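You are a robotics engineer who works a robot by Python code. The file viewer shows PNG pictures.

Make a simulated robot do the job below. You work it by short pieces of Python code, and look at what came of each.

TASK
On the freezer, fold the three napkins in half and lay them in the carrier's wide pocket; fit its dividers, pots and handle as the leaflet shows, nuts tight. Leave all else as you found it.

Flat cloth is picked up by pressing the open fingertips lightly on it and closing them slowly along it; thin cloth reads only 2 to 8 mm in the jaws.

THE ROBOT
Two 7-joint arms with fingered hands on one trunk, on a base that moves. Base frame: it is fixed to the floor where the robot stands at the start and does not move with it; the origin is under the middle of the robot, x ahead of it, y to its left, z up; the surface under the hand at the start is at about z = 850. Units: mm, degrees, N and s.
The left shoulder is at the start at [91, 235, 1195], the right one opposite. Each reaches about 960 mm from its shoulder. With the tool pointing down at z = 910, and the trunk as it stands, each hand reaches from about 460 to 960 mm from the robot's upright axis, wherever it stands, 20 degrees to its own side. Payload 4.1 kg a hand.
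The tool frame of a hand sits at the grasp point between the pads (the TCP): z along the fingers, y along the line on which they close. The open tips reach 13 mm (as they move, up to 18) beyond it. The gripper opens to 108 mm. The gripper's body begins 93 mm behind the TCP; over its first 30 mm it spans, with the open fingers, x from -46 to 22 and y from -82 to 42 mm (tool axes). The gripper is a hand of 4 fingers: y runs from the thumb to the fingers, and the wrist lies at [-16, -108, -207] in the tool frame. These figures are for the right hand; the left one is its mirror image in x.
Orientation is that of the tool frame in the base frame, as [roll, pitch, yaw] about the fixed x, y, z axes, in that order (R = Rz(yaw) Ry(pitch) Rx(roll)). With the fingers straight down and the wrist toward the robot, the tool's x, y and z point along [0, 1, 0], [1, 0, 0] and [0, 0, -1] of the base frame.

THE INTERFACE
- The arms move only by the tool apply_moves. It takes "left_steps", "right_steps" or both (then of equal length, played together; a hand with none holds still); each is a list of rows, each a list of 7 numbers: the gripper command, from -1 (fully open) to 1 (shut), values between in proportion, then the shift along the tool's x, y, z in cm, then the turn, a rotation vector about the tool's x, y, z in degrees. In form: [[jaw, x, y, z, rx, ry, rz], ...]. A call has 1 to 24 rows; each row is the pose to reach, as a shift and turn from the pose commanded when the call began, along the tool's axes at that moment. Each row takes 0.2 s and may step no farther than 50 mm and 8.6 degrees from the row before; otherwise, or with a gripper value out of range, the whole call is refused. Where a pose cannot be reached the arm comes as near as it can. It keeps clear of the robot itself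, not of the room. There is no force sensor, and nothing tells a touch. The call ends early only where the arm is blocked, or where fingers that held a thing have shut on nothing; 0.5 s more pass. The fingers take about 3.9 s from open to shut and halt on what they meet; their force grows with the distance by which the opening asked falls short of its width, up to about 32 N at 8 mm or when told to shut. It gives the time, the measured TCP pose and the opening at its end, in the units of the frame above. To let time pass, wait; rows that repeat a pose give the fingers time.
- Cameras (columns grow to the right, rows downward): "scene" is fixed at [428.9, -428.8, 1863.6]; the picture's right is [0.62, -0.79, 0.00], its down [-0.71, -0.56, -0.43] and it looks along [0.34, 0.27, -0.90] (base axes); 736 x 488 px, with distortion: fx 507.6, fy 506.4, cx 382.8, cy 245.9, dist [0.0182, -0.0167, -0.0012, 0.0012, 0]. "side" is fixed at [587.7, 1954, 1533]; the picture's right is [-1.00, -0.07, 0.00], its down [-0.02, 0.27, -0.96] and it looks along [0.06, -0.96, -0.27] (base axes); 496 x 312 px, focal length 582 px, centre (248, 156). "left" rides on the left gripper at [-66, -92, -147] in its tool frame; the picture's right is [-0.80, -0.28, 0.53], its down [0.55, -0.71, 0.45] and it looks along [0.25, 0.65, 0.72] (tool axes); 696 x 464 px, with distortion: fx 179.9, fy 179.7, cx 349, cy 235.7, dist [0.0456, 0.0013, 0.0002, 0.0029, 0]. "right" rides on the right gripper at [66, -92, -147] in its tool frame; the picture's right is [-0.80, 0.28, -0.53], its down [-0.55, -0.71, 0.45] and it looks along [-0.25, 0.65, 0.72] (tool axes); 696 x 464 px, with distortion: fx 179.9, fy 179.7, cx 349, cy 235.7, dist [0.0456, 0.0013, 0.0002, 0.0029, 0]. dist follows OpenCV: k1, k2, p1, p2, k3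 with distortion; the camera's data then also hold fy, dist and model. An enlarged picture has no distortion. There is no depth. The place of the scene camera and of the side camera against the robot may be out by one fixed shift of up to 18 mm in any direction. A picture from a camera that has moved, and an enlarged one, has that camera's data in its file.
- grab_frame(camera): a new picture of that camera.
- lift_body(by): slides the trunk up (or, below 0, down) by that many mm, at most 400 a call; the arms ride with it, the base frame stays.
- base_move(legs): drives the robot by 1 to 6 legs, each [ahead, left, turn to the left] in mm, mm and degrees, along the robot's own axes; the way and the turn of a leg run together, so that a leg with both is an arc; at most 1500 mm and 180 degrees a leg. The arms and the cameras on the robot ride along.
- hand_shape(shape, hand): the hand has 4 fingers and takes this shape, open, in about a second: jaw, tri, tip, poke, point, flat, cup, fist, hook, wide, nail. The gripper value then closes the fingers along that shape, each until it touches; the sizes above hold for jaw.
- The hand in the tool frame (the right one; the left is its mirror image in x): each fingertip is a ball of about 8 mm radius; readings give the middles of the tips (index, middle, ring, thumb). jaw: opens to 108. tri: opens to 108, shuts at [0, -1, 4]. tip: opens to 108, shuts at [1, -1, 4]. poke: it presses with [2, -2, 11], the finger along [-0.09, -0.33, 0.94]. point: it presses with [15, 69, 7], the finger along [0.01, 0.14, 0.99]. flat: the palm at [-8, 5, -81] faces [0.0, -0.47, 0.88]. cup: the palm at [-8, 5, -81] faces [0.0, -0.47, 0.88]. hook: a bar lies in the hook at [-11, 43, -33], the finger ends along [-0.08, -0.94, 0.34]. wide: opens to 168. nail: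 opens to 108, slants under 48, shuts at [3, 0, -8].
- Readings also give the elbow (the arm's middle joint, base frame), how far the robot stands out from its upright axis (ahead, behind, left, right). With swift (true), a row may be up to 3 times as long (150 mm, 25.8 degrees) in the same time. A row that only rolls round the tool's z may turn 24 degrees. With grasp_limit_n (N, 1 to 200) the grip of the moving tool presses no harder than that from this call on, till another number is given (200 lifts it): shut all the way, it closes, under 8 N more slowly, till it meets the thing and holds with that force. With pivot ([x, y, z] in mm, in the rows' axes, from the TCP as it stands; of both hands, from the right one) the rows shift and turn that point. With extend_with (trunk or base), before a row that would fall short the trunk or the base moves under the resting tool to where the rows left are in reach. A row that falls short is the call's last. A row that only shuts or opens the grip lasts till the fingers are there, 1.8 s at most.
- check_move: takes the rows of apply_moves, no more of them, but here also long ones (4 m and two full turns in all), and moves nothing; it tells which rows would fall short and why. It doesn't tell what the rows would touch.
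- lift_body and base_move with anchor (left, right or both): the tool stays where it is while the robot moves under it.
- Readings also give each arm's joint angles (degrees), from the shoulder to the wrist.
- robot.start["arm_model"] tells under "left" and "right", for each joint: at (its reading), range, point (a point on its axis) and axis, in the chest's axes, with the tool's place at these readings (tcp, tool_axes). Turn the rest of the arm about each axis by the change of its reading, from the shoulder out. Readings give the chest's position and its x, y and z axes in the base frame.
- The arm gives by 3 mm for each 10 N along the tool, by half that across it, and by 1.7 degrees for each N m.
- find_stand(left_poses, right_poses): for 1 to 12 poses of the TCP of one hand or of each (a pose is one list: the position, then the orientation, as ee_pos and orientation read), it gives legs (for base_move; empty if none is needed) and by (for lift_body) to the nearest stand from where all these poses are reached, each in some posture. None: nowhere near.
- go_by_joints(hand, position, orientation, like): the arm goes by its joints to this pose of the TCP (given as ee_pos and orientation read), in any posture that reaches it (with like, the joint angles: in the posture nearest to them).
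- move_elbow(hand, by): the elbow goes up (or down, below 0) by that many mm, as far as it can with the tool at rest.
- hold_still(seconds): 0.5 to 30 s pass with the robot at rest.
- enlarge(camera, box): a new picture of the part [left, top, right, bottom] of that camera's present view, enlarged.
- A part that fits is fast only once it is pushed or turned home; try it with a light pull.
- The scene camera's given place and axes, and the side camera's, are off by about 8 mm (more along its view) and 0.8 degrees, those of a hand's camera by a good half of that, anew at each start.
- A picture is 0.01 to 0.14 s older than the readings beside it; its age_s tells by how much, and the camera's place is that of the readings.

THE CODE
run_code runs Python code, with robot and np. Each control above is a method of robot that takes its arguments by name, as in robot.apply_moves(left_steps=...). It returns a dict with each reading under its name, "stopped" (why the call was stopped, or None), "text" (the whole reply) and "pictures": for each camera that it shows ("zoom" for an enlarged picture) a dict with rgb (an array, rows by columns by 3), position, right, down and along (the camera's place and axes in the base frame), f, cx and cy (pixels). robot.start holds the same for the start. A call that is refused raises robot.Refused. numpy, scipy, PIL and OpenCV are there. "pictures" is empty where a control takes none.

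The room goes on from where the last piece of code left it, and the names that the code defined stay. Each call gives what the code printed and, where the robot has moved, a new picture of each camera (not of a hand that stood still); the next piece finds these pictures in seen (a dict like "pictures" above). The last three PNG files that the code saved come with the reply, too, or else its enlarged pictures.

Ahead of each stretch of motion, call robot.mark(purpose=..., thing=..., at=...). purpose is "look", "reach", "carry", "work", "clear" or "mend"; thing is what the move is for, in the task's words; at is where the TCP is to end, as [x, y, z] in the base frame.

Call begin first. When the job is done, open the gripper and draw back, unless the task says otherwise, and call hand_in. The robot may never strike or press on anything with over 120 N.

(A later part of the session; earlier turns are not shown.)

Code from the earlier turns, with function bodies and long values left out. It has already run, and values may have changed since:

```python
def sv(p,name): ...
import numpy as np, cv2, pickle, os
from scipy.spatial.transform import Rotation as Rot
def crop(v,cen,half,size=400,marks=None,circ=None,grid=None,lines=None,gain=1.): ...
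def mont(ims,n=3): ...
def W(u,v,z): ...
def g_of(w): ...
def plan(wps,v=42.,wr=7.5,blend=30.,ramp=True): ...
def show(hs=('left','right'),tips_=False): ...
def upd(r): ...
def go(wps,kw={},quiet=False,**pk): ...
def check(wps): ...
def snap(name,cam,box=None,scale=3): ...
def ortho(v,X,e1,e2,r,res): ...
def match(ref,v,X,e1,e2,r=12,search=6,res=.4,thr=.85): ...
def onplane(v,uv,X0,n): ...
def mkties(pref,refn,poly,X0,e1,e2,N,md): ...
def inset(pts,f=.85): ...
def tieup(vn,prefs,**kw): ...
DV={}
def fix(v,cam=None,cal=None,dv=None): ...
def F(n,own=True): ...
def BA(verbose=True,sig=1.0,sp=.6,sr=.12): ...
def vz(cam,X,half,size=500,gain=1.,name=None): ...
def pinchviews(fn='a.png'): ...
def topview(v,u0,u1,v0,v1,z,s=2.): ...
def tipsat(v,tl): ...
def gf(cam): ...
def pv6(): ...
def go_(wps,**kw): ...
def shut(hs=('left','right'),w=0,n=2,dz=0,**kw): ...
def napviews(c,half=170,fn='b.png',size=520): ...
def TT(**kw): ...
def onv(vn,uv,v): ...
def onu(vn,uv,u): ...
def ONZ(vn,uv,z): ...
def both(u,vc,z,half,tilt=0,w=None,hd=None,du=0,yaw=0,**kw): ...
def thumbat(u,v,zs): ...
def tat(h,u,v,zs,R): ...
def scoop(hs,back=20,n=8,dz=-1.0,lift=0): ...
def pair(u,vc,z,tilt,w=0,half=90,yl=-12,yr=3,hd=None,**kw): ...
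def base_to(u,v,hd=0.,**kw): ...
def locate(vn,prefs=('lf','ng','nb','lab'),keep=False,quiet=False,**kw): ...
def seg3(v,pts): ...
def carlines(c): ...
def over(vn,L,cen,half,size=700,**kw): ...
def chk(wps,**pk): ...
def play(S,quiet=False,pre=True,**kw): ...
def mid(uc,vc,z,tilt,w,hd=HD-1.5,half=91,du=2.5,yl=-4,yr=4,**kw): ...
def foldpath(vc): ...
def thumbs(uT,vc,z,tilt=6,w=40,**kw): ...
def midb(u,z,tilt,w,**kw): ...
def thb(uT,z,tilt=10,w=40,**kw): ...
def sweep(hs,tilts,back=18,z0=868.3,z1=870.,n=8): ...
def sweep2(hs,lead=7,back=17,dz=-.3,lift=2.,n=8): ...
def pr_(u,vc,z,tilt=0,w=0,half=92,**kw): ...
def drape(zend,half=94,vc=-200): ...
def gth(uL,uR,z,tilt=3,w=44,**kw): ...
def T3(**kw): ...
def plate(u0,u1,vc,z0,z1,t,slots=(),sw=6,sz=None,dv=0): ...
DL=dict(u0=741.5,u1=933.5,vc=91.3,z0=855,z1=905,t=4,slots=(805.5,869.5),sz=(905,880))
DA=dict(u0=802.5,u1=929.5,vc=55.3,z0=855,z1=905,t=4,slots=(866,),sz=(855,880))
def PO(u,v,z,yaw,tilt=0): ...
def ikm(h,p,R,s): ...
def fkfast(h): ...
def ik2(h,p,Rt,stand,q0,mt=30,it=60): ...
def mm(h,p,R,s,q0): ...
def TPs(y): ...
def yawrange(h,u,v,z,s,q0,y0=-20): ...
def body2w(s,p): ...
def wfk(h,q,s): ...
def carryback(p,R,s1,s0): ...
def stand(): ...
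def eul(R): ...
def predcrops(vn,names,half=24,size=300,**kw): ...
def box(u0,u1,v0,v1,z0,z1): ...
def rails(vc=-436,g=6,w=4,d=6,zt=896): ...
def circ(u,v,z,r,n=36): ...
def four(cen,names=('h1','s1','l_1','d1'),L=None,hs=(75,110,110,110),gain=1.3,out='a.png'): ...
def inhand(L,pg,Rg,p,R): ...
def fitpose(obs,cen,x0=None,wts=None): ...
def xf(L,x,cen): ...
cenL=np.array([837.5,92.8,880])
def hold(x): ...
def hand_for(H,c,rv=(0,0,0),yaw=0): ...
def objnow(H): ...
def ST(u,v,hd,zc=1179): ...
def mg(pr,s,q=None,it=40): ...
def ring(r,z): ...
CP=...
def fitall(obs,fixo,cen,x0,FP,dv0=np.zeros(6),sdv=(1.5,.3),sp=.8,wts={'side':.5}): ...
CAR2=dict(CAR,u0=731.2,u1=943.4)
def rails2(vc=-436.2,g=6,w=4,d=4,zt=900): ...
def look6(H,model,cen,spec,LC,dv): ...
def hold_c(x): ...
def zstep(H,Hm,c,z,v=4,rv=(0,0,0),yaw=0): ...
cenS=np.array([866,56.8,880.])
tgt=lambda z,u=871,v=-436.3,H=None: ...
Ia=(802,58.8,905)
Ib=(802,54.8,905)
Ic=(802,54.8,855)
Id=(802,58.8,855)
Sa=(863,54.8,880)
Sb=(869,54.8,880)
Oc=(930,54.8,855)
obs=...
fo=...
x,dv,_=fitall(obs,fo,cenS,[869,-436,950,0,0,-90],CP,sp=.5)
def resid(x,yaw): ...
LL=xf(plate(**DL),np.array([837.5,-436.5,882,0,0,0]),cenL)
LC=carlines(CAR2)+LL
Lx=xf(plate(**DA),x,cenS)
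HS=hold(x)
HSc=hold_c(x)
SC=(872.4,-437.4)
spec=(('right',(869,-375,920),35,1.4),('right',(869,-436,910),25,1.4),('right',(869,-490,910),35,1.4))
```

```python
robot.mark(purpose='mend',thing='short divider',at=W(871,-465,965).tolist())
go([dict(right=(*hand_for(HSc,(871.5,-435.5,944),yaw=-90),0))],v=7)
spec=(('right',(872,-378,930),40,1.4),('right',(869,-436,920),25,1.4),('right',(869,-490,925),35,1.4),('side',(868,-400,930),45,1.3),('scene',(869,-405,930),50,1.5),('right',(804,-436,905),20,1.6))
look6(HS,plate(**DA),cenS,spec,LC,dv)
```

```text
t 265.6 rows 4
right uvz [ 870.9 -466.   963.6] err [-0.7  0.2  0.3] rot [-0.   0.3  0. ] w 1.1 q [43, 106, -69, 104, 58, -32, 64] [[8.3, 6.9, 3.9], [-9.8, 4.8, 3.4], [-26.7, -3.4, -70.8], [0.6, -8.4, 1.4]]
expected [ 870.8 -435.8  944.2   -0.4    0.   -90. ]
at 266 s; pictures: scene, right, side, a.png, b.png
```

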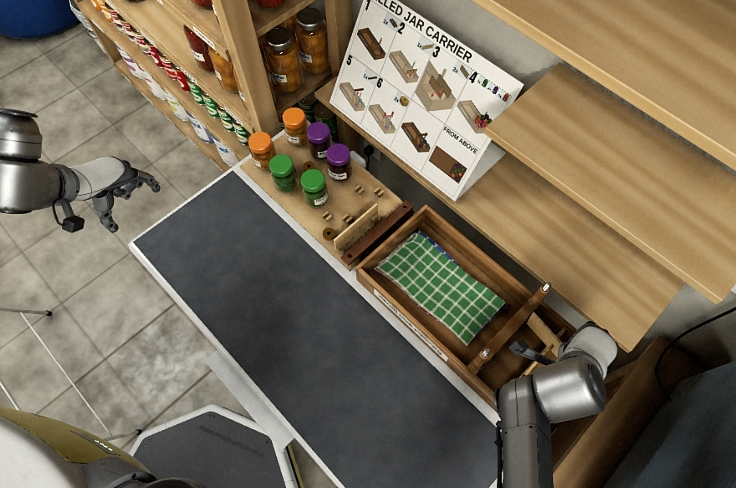

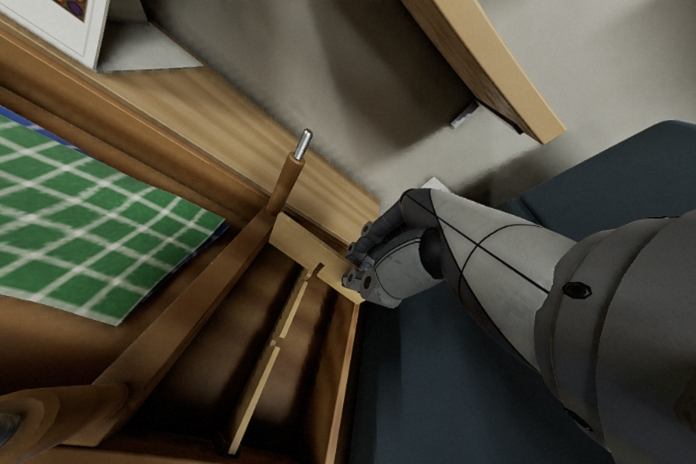

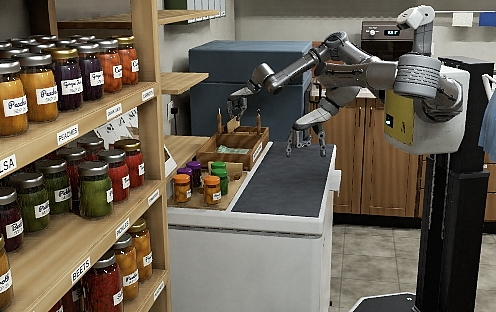

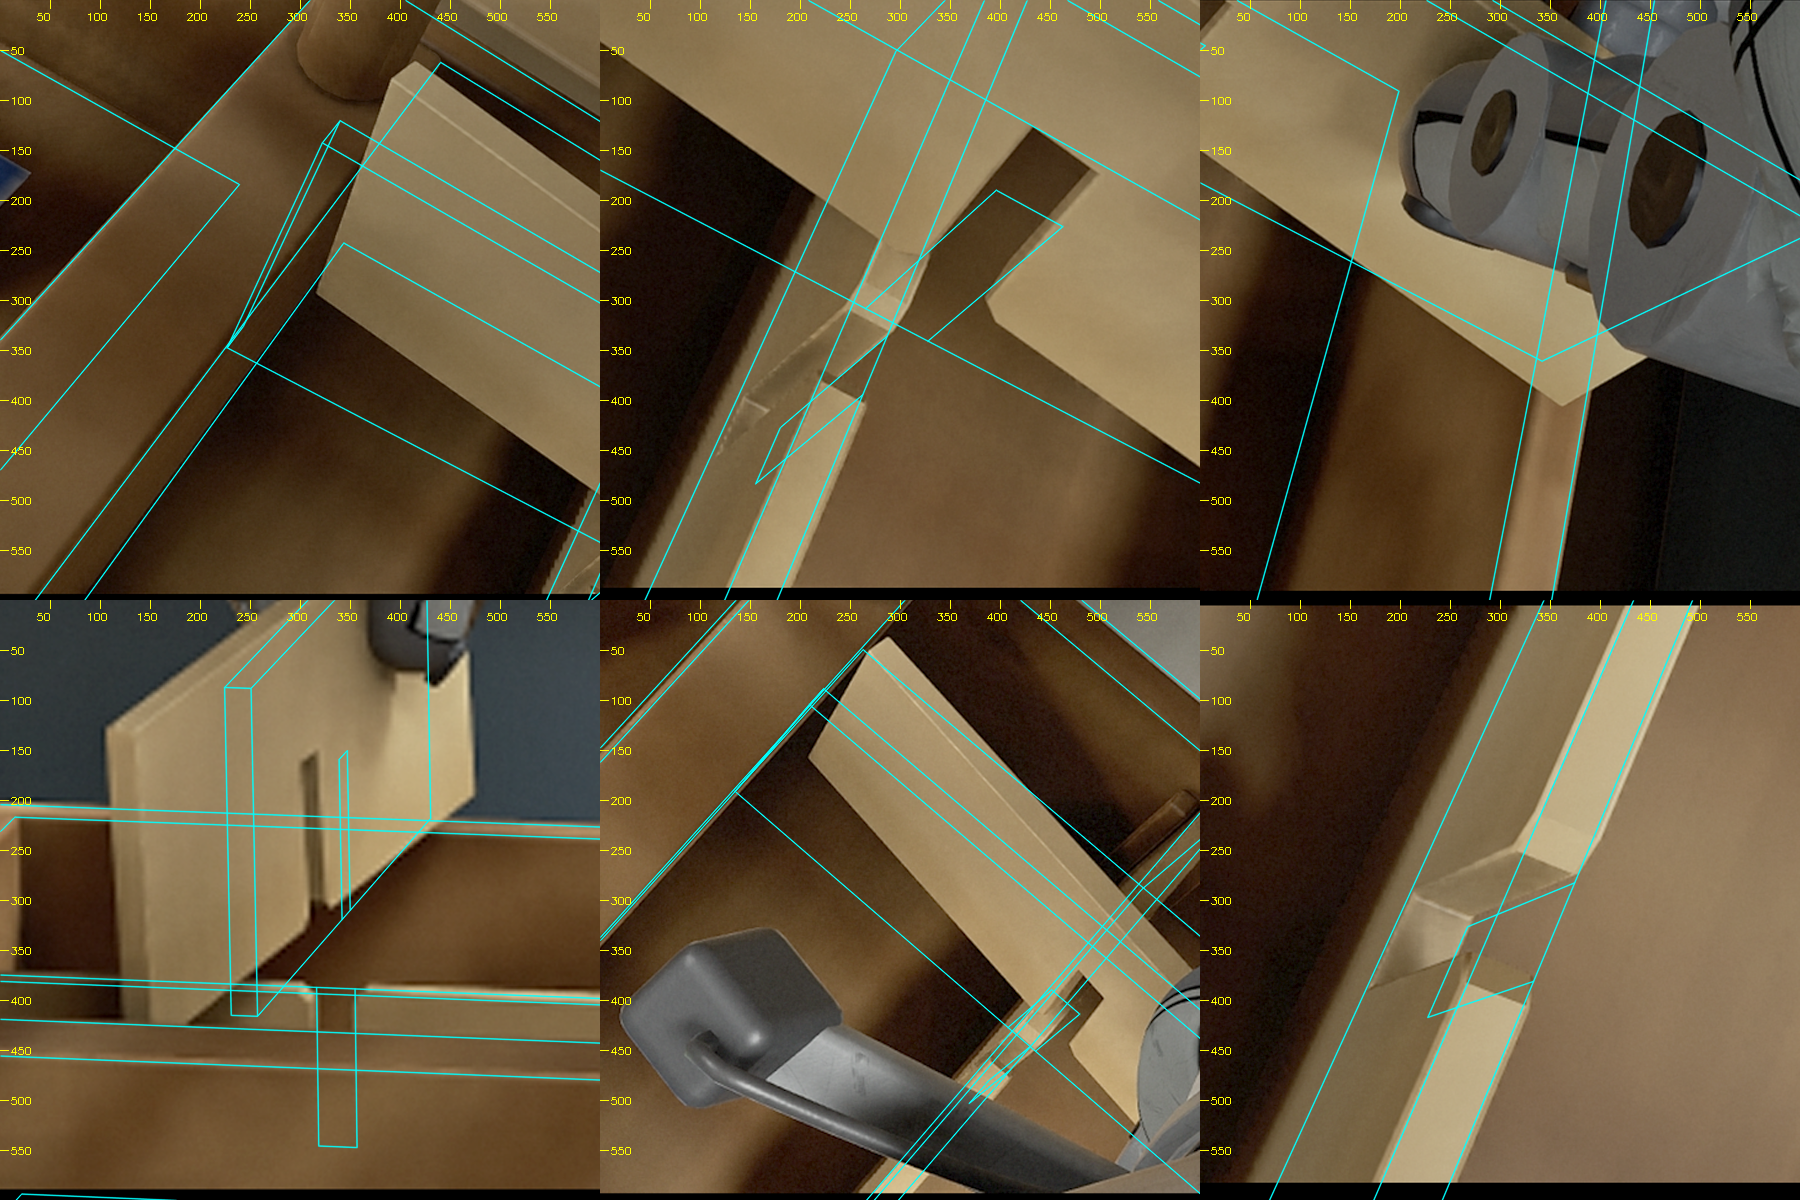

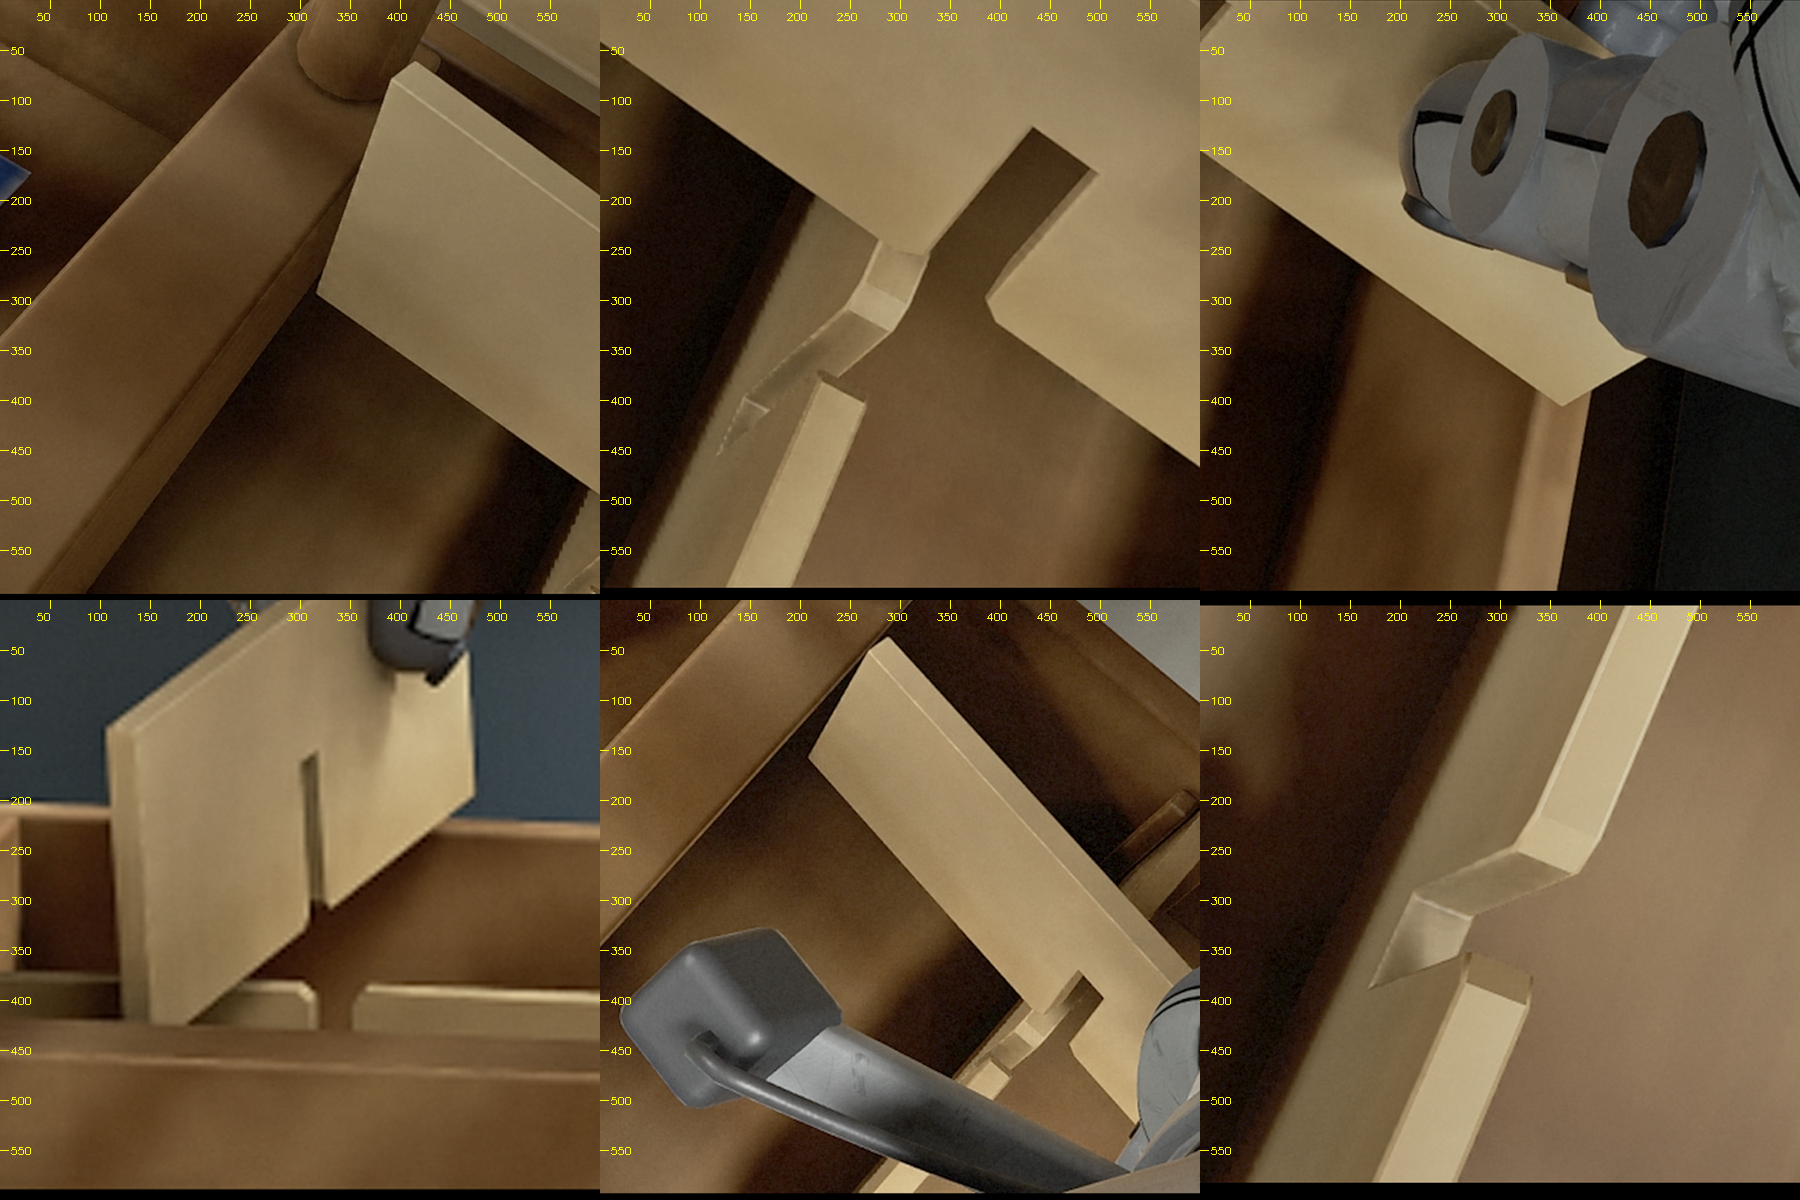

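```python
obs=[('y0',Ia,(415,61)),('y0',Ib,(392,77)),('y0',Ic,(316,294)),('y1',Sa,(433,127)),('y1',Sb,(499,173)),('y2',Oc,(362,407)),
('y3',Ia,(106,130)),('y3',Ib,(136,128)),('y3',Oc,(475,195)),
('y4',Ia,(288,36)),('y4',Ib,(269,50)),('y4',Ic,(208,157)),('y4',Sa,(480,370)),('y4',Sb,(504,398))]
fo=[('y0','fm',(441,62)),('y5','n1',(316,252)),('y5','n2',(378,275)),('y5','n3',(262,383)),('y5','n4',(325,407)),('y1','f3',(219,380)),('y1','f4',(264,404))]
x,dv2,_=fitall(obs,fo,cenS,[875,-436,944,0,0,-100],CP,sp=.5,dv0=dv,sdv=(.6,.2))
print(resid(x,-90))
Lx=xf(plate(**DA),x,cenS); print([np.round(xf([[q]],x,cenS)[0][0],1).tolist() for q in (Ia,Ic,Oc,(866,56.8,855))])
# pocket's inner faces, from the unobstructed scene view
ims=[]
for q in ((871,-371.7,917),(871,-500.8,917),(804,-371.7,917),(804,-500.8,917)):
    ims.append(over('pk',carlines(CAR2),q,10,450))
sv(mont(ims,4),'a.png')
```

```text
pose [ 877.  -437.9  942.3   -4.8   -2.8 -100.8] dv [-0.4  0.8  0.9] [ 0.3 -0.4 -0.2]
res [[-0.1, 0.2], [0.3, 0.1], [-0.0, -0.1], [0.1, 0.4], [-0.3, 0.2], [0.5, -0.3], [-0.1, -0.2], [-0.5, 0.0], [-0.2, -0.0], [-0.2, -0.1], [0.1, -0.4], [-0.3, -0.4], [-0.1, 0.4], [-0.0, 0.3], [0.2, -0.3], [-0.1, 0.0], [-0.2, -0.0], [0.1, -0.0], [-0.0, -0.1], [-0.1, 0.1], [-0.2, 0.1]]
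{'f3': [866.3, -434.5, 907.2], 'f4': [866.2, -438.9, 907.2], 'fm': [935.5, -371.7, 916.5], 'n1': [807.1, -434.6, 904.6], 'n2': [807.2, -439.0, 904.6], 'n3': [798.9, -434.3, 907.0], 'n4': [798.9, -438.7, 907.0]}
[ -4.8   1.2 -10.8]
[[891.6, -373.6, 961.8], [886.2, -376.9, 912.0], [862.4, -502.2, 922.9], [876.3, -439.9, 917.4]]
at 266 s; pictures: a.png
```

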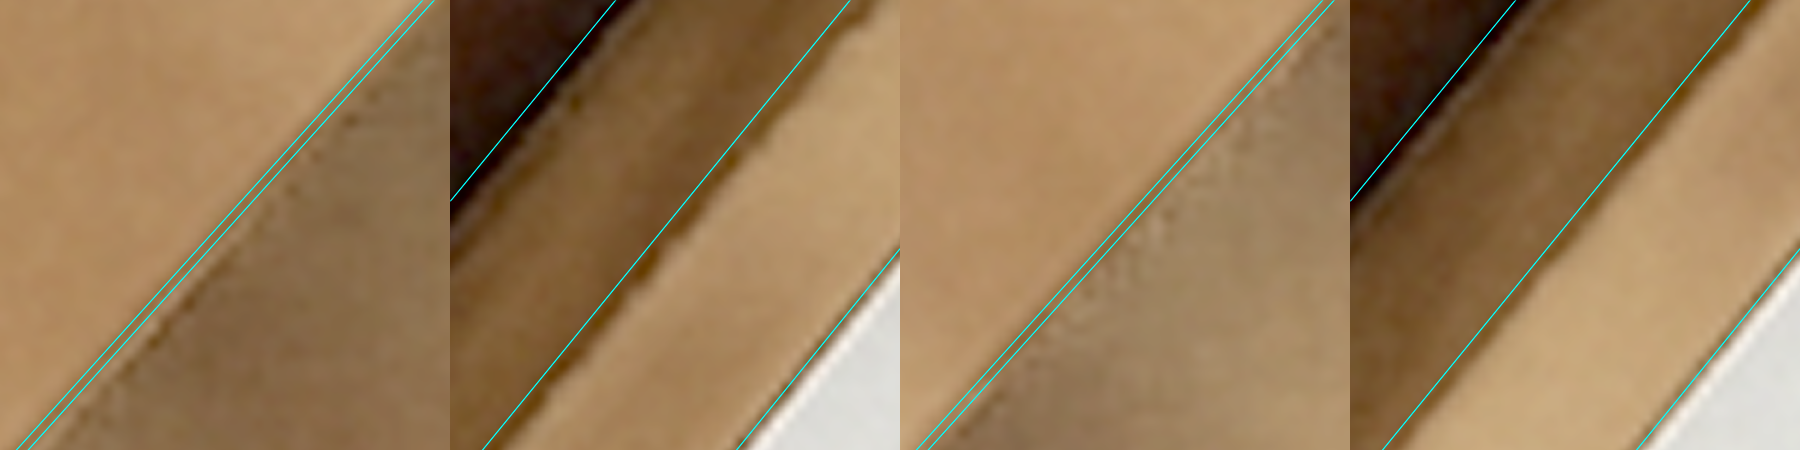

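```python
CAR2.update(m1=-372.5,v1=-509.0); LC=carlines(CAR2)+LL; dv=dv2
HS=hold(x); HSc=hold_c(x); SC=(871.1,-436.7)
go([dict(right=(*hand_for(HSc,(*SC,945),yaw=-109),0),b=0),dict(right=(*hand_for(HSc,(*SC,936),yaw=-109),0))],wr=2.2,v=4)
spec=(('right',(885,-378,930),40,1.4),('right',(869,-436,915),25,1.4),('right',(852,-490,920),35,1.4),('side',(872,-400,930),55,1.3),('scene',(875,-405,930),50,1.5),('right',(804,-436,905),20,1.6))
look6(HS,plate(**DA),cenS,spec,LC,dv)
```

```text
t 267.7 rows 8
right uvz [ 861.1 -465.2  954.3] err [ 0.1  0.2 -0.1] rot [-0.   0.2  0.1] w 0.8 q [40, 108, -70, 107, 47, -31, 84] [[8.3, 6.9, 3.9], [-9.8, 4.8, 3.4], [-26.7, -3.4, -70.8], [0.6, -8.4, 1.4]]
expected [ 871.9 -436.8  935.6    0.1   -0.1 -109. ]
at 268 s; pictures: scene, right, side, a.png, b.png
```

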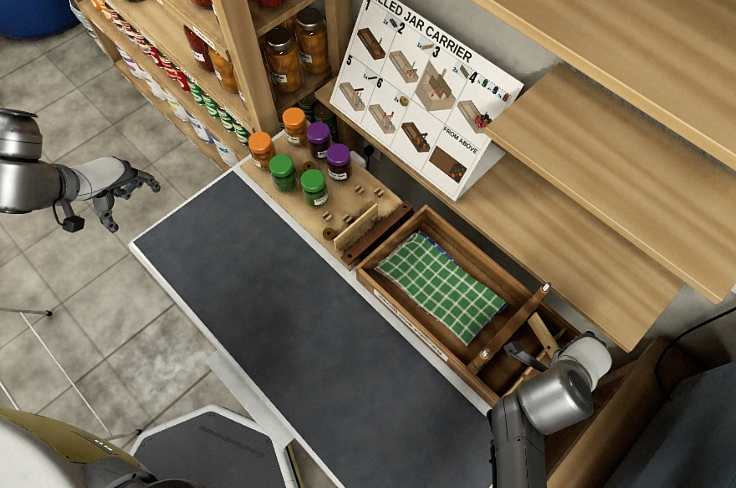

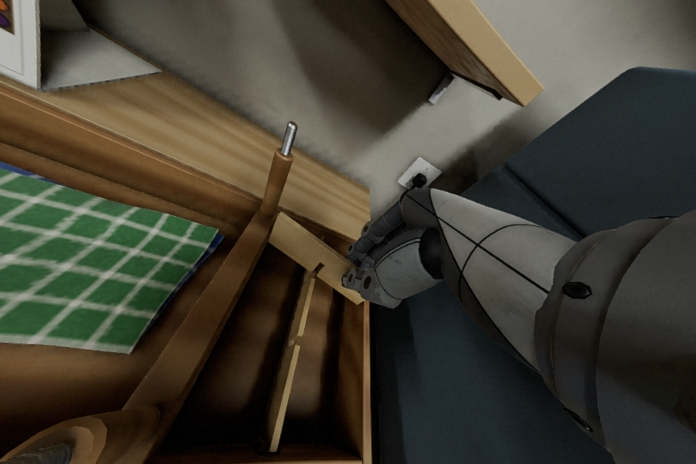

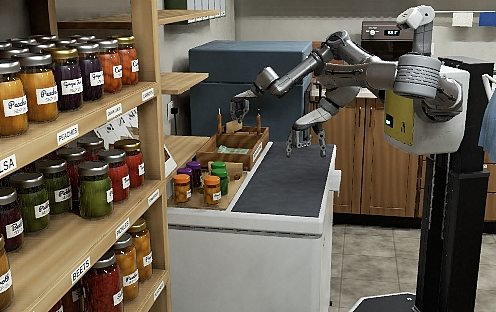

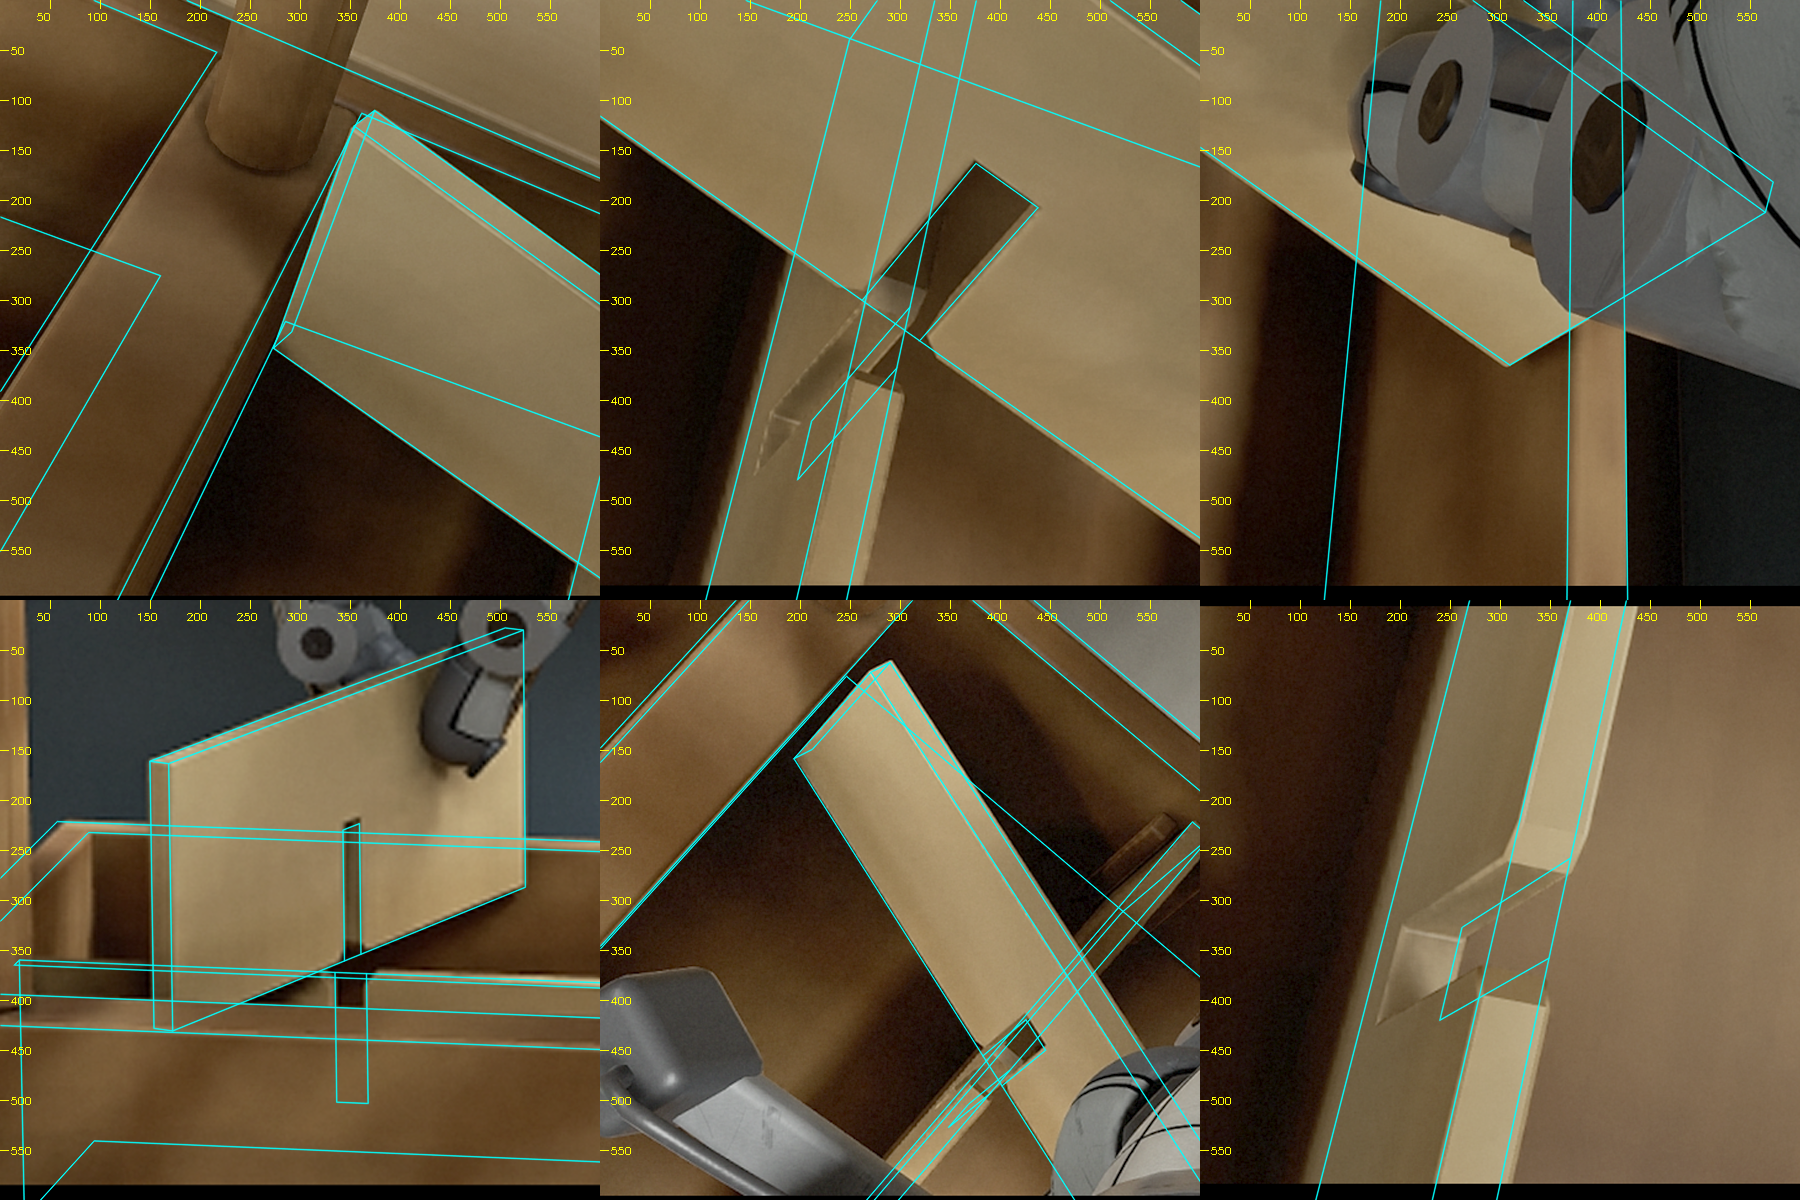

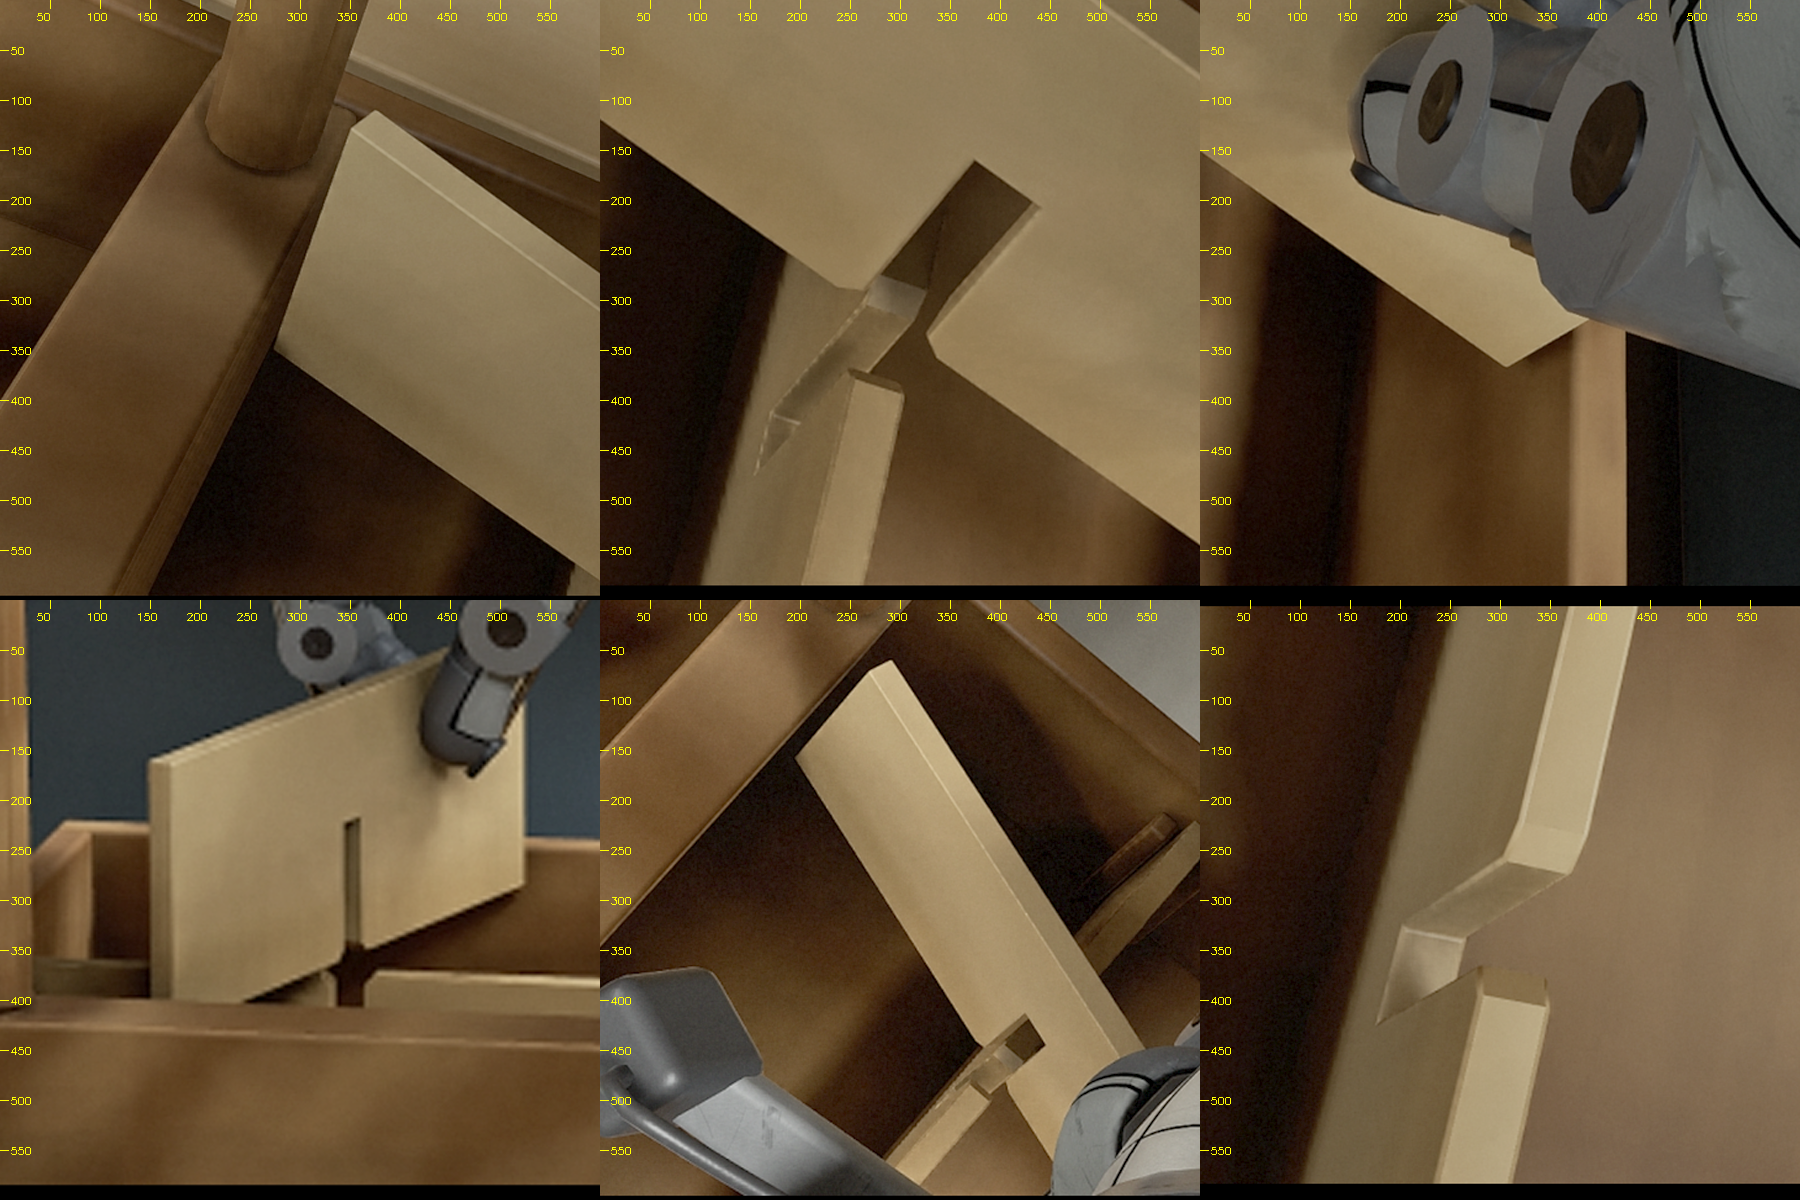

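```python
robot.mark(purpose='work',thing='short divider',at=hand_for(HSc,(*SC,882),yaw=-90)[0].tolist())
SC=(870.9,-436.7)
go([dict(right=(*hand_for(HSc,(*SC,931),yaw=-95),0),b=0),dict(right=(*hand_for(HSc,(*SC,922),yaw=-92),0),b=0),dict(right=(*hand_for(HSc,(*SC,911),yaw=-91),0))],wr=3.5,v=4)
spec=(('right',(872,-378,915),40,1.4),('right',(869,-436,905),25,1.4),('right',(869,-490,905),35,1.4),('side',(868,-400,915),45,1.3),('scene',(869,-405,915),50,1.5),('scene',(765,-380,1030),60,1.6))
look6(HS,plate(**DA),cenS,spec,LC,dv)
```

```text
t 270.3 rows 11
right uvz [ 869.8 -467.2  929.1] err [-0.4 -0.  -0.3] rot [ 0.   0.3 -0. ] w 0.0 q [40, 106, -72, 100, 68, -17, 50] [[11.0, 6.2, 2.7], [-9.0, 5.9, 4.1], [-26.7, -3.4, -70.8], [1.7, -8.6, 2.4]]
expected [ 871.3 -436.8  910.4    0.1    0.1  -91.1]
at 270 s; pictures: scene, right, side, a.png, b.png
```

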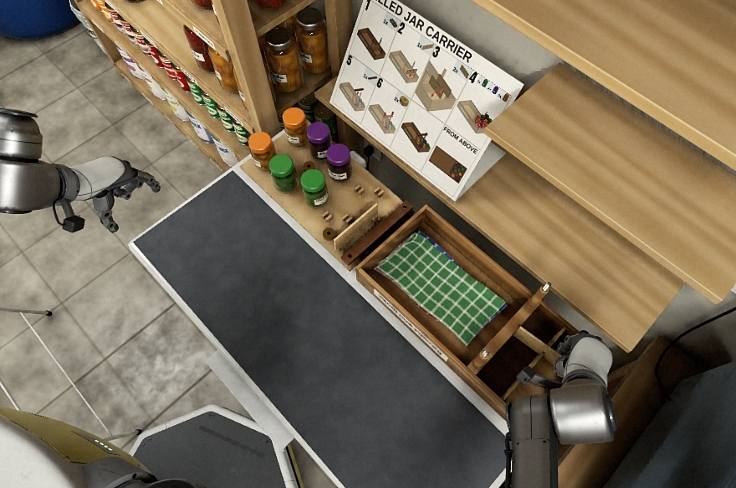

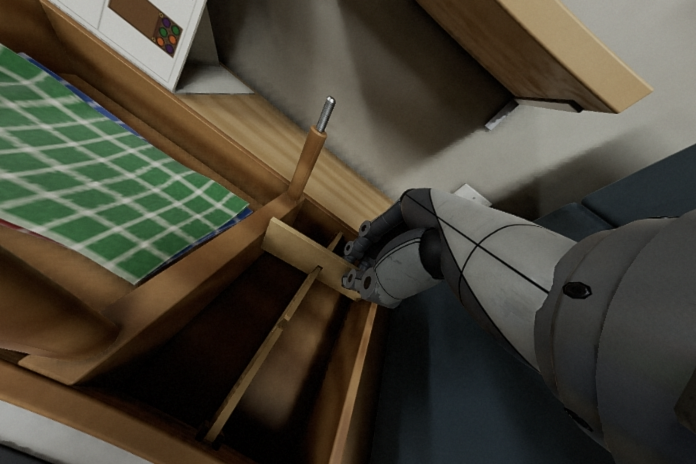

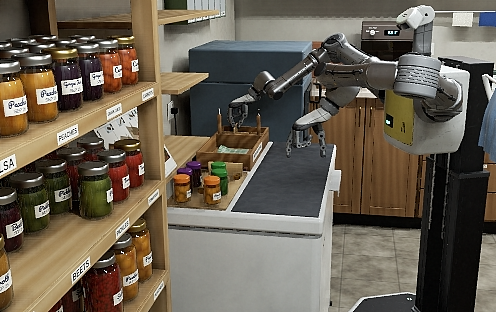

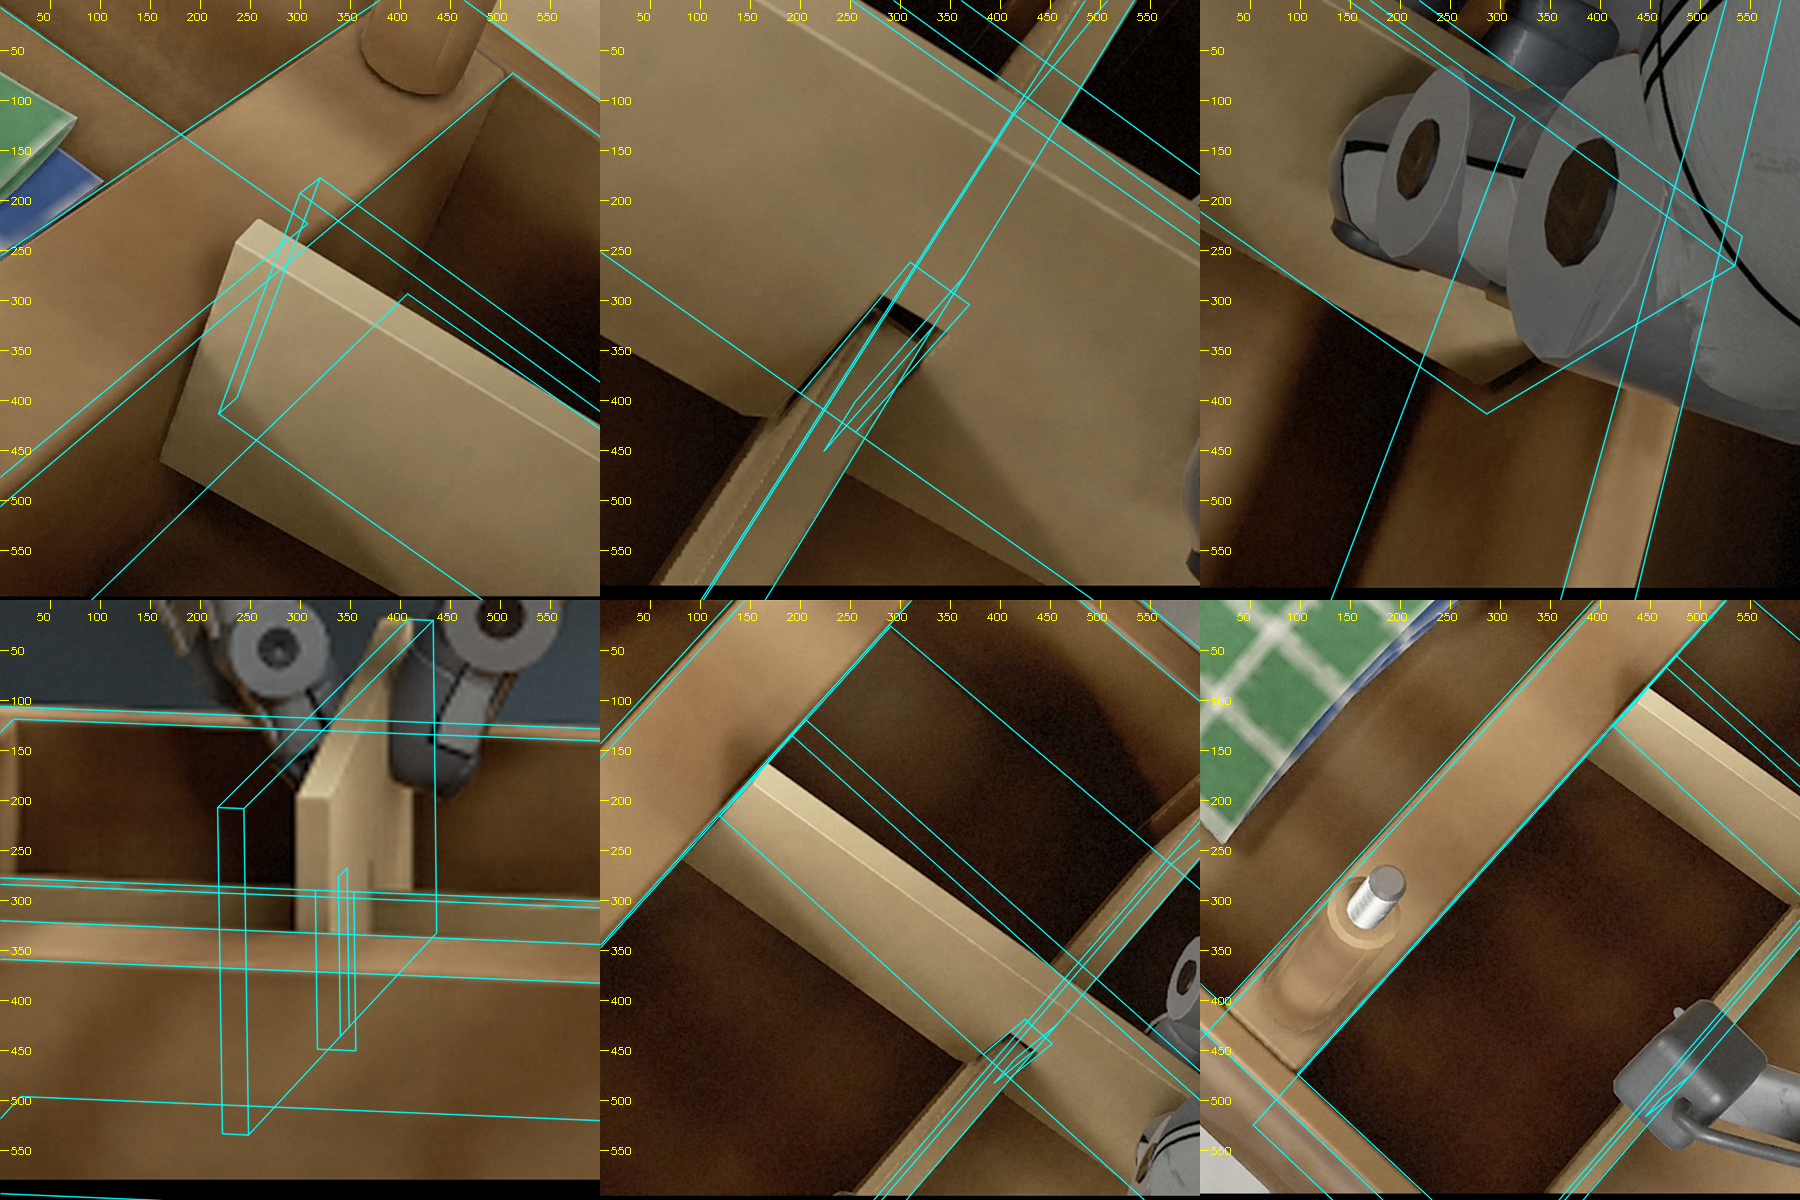

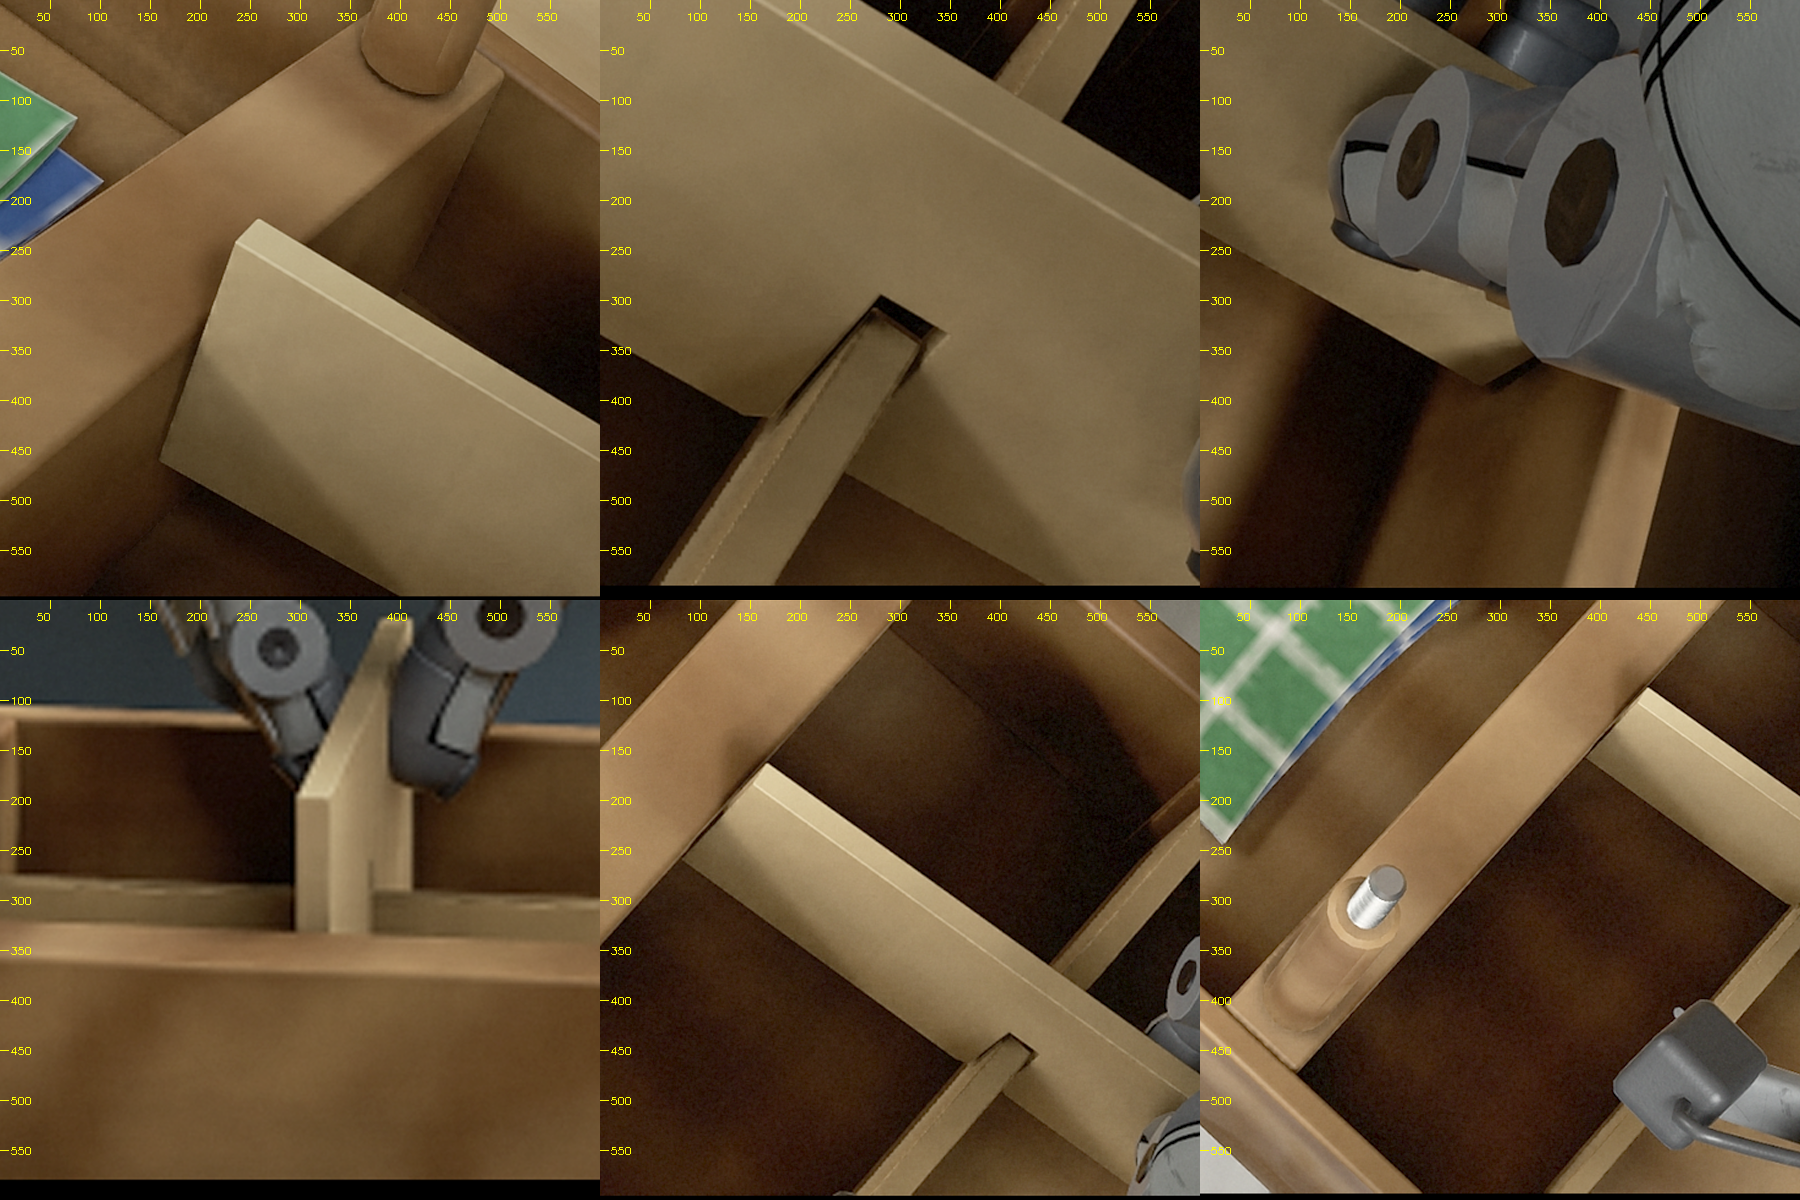

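```python
obs=[('y0',Ia,(258,218)),('y0',Ib,(236,242)),('y0',Ic,(159,461)),('y1',Sa,(281,294)),('y1',Sb,(349,335)),('y2',Oc,(288,388)),
('y3',Ia,(297,197)),('y3',Ib,(330,198)),
('y4',Ia,(166,163)),('y4',Ib,(153,182)),('y4',Ic,(82,260)),('y4',Sa,(410,433)),('y4',Sb,(438,453))]
CP['fm']=(935.5,-372.3,916.8)
fo=[('y0','fm',(507,74))]
x,dv2,_=fitall(obs,fo,cenS,[868,-436,911,0,0,-85],CP,sp=.5,dv0=dv,sdv=(.6,.2))
print(resid(x,-90)); print([np.round(xf([[q]],x,cenS)[0][0],1).tolist() for q in (Ia,Ic,Oc,(866,56.8,855))])
```

```text
pose [ 867.2 -436.3  911.6    0.6    0.5  -83.9] dv [0.1 0.7 1.2] [ 0.3 -0.4 -0.2]
res [[-0.2, 0.2], [0.2, -0.4], [-0.0, 0.0], [0.2, 0.3], [-0.2, -0.1], [0.1, -0.3], [0.0, 0.0], [-0.4, -0.0], [-0.2, 0.1], [-0.0, -0.2], [-0.4, -0.3], [0.1, 0.2], [0.3, 0.5], [0.1, 0.0]]
{'fm': [935.5, -372.1, 916.8]}
[ 0.7 -0.1  6.1]
[[862.3, -372.8, 937.5], [858.4, -372.6, 887.5], [872.0, -499.8, 885.8], [867.2, -436.0, 886.6]]
at 270 s; pictures: none, as the robot has not moved
```

```python
HS=hold(x); HSc=hold_c(x); SC=(871.2,-436.6)
go([dict(right=(*hand_for(HSc,(*SC,909.5),yaw=-90),0),b=0),dict(right=(*hand_for(HSc,(*SC,903),yaw=-90),0))],wr=2,v=3)
spec=(('right',(872,-378,915),40,1.4),('right',(869,-436,905),25,1.4),('side',(868,-400,915),45,1.3))
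look6(HS,plate(**DA),cenS,spec,LC,dv)
```

```text
t 272.2 rows 7
right uvz [ 870.2 -467.   923.8] err [-0.6  0.4  2.6] rot [ 0.2 -0.2 -0.1] w 0.8 q [37, 105, -70, 101, 52, -20, 69] [[7.7, 7.0, 3.9], [-8.5, 4.6, 2.7], [-26.7, -3.4, -70.8], [2.1, -8.4, 2.4]]
expected [ 871.1 -436.1  906.     0.4   -0.2  -90.1]
at 272 s; pictures: scene, right, side, a.png, b.png
```

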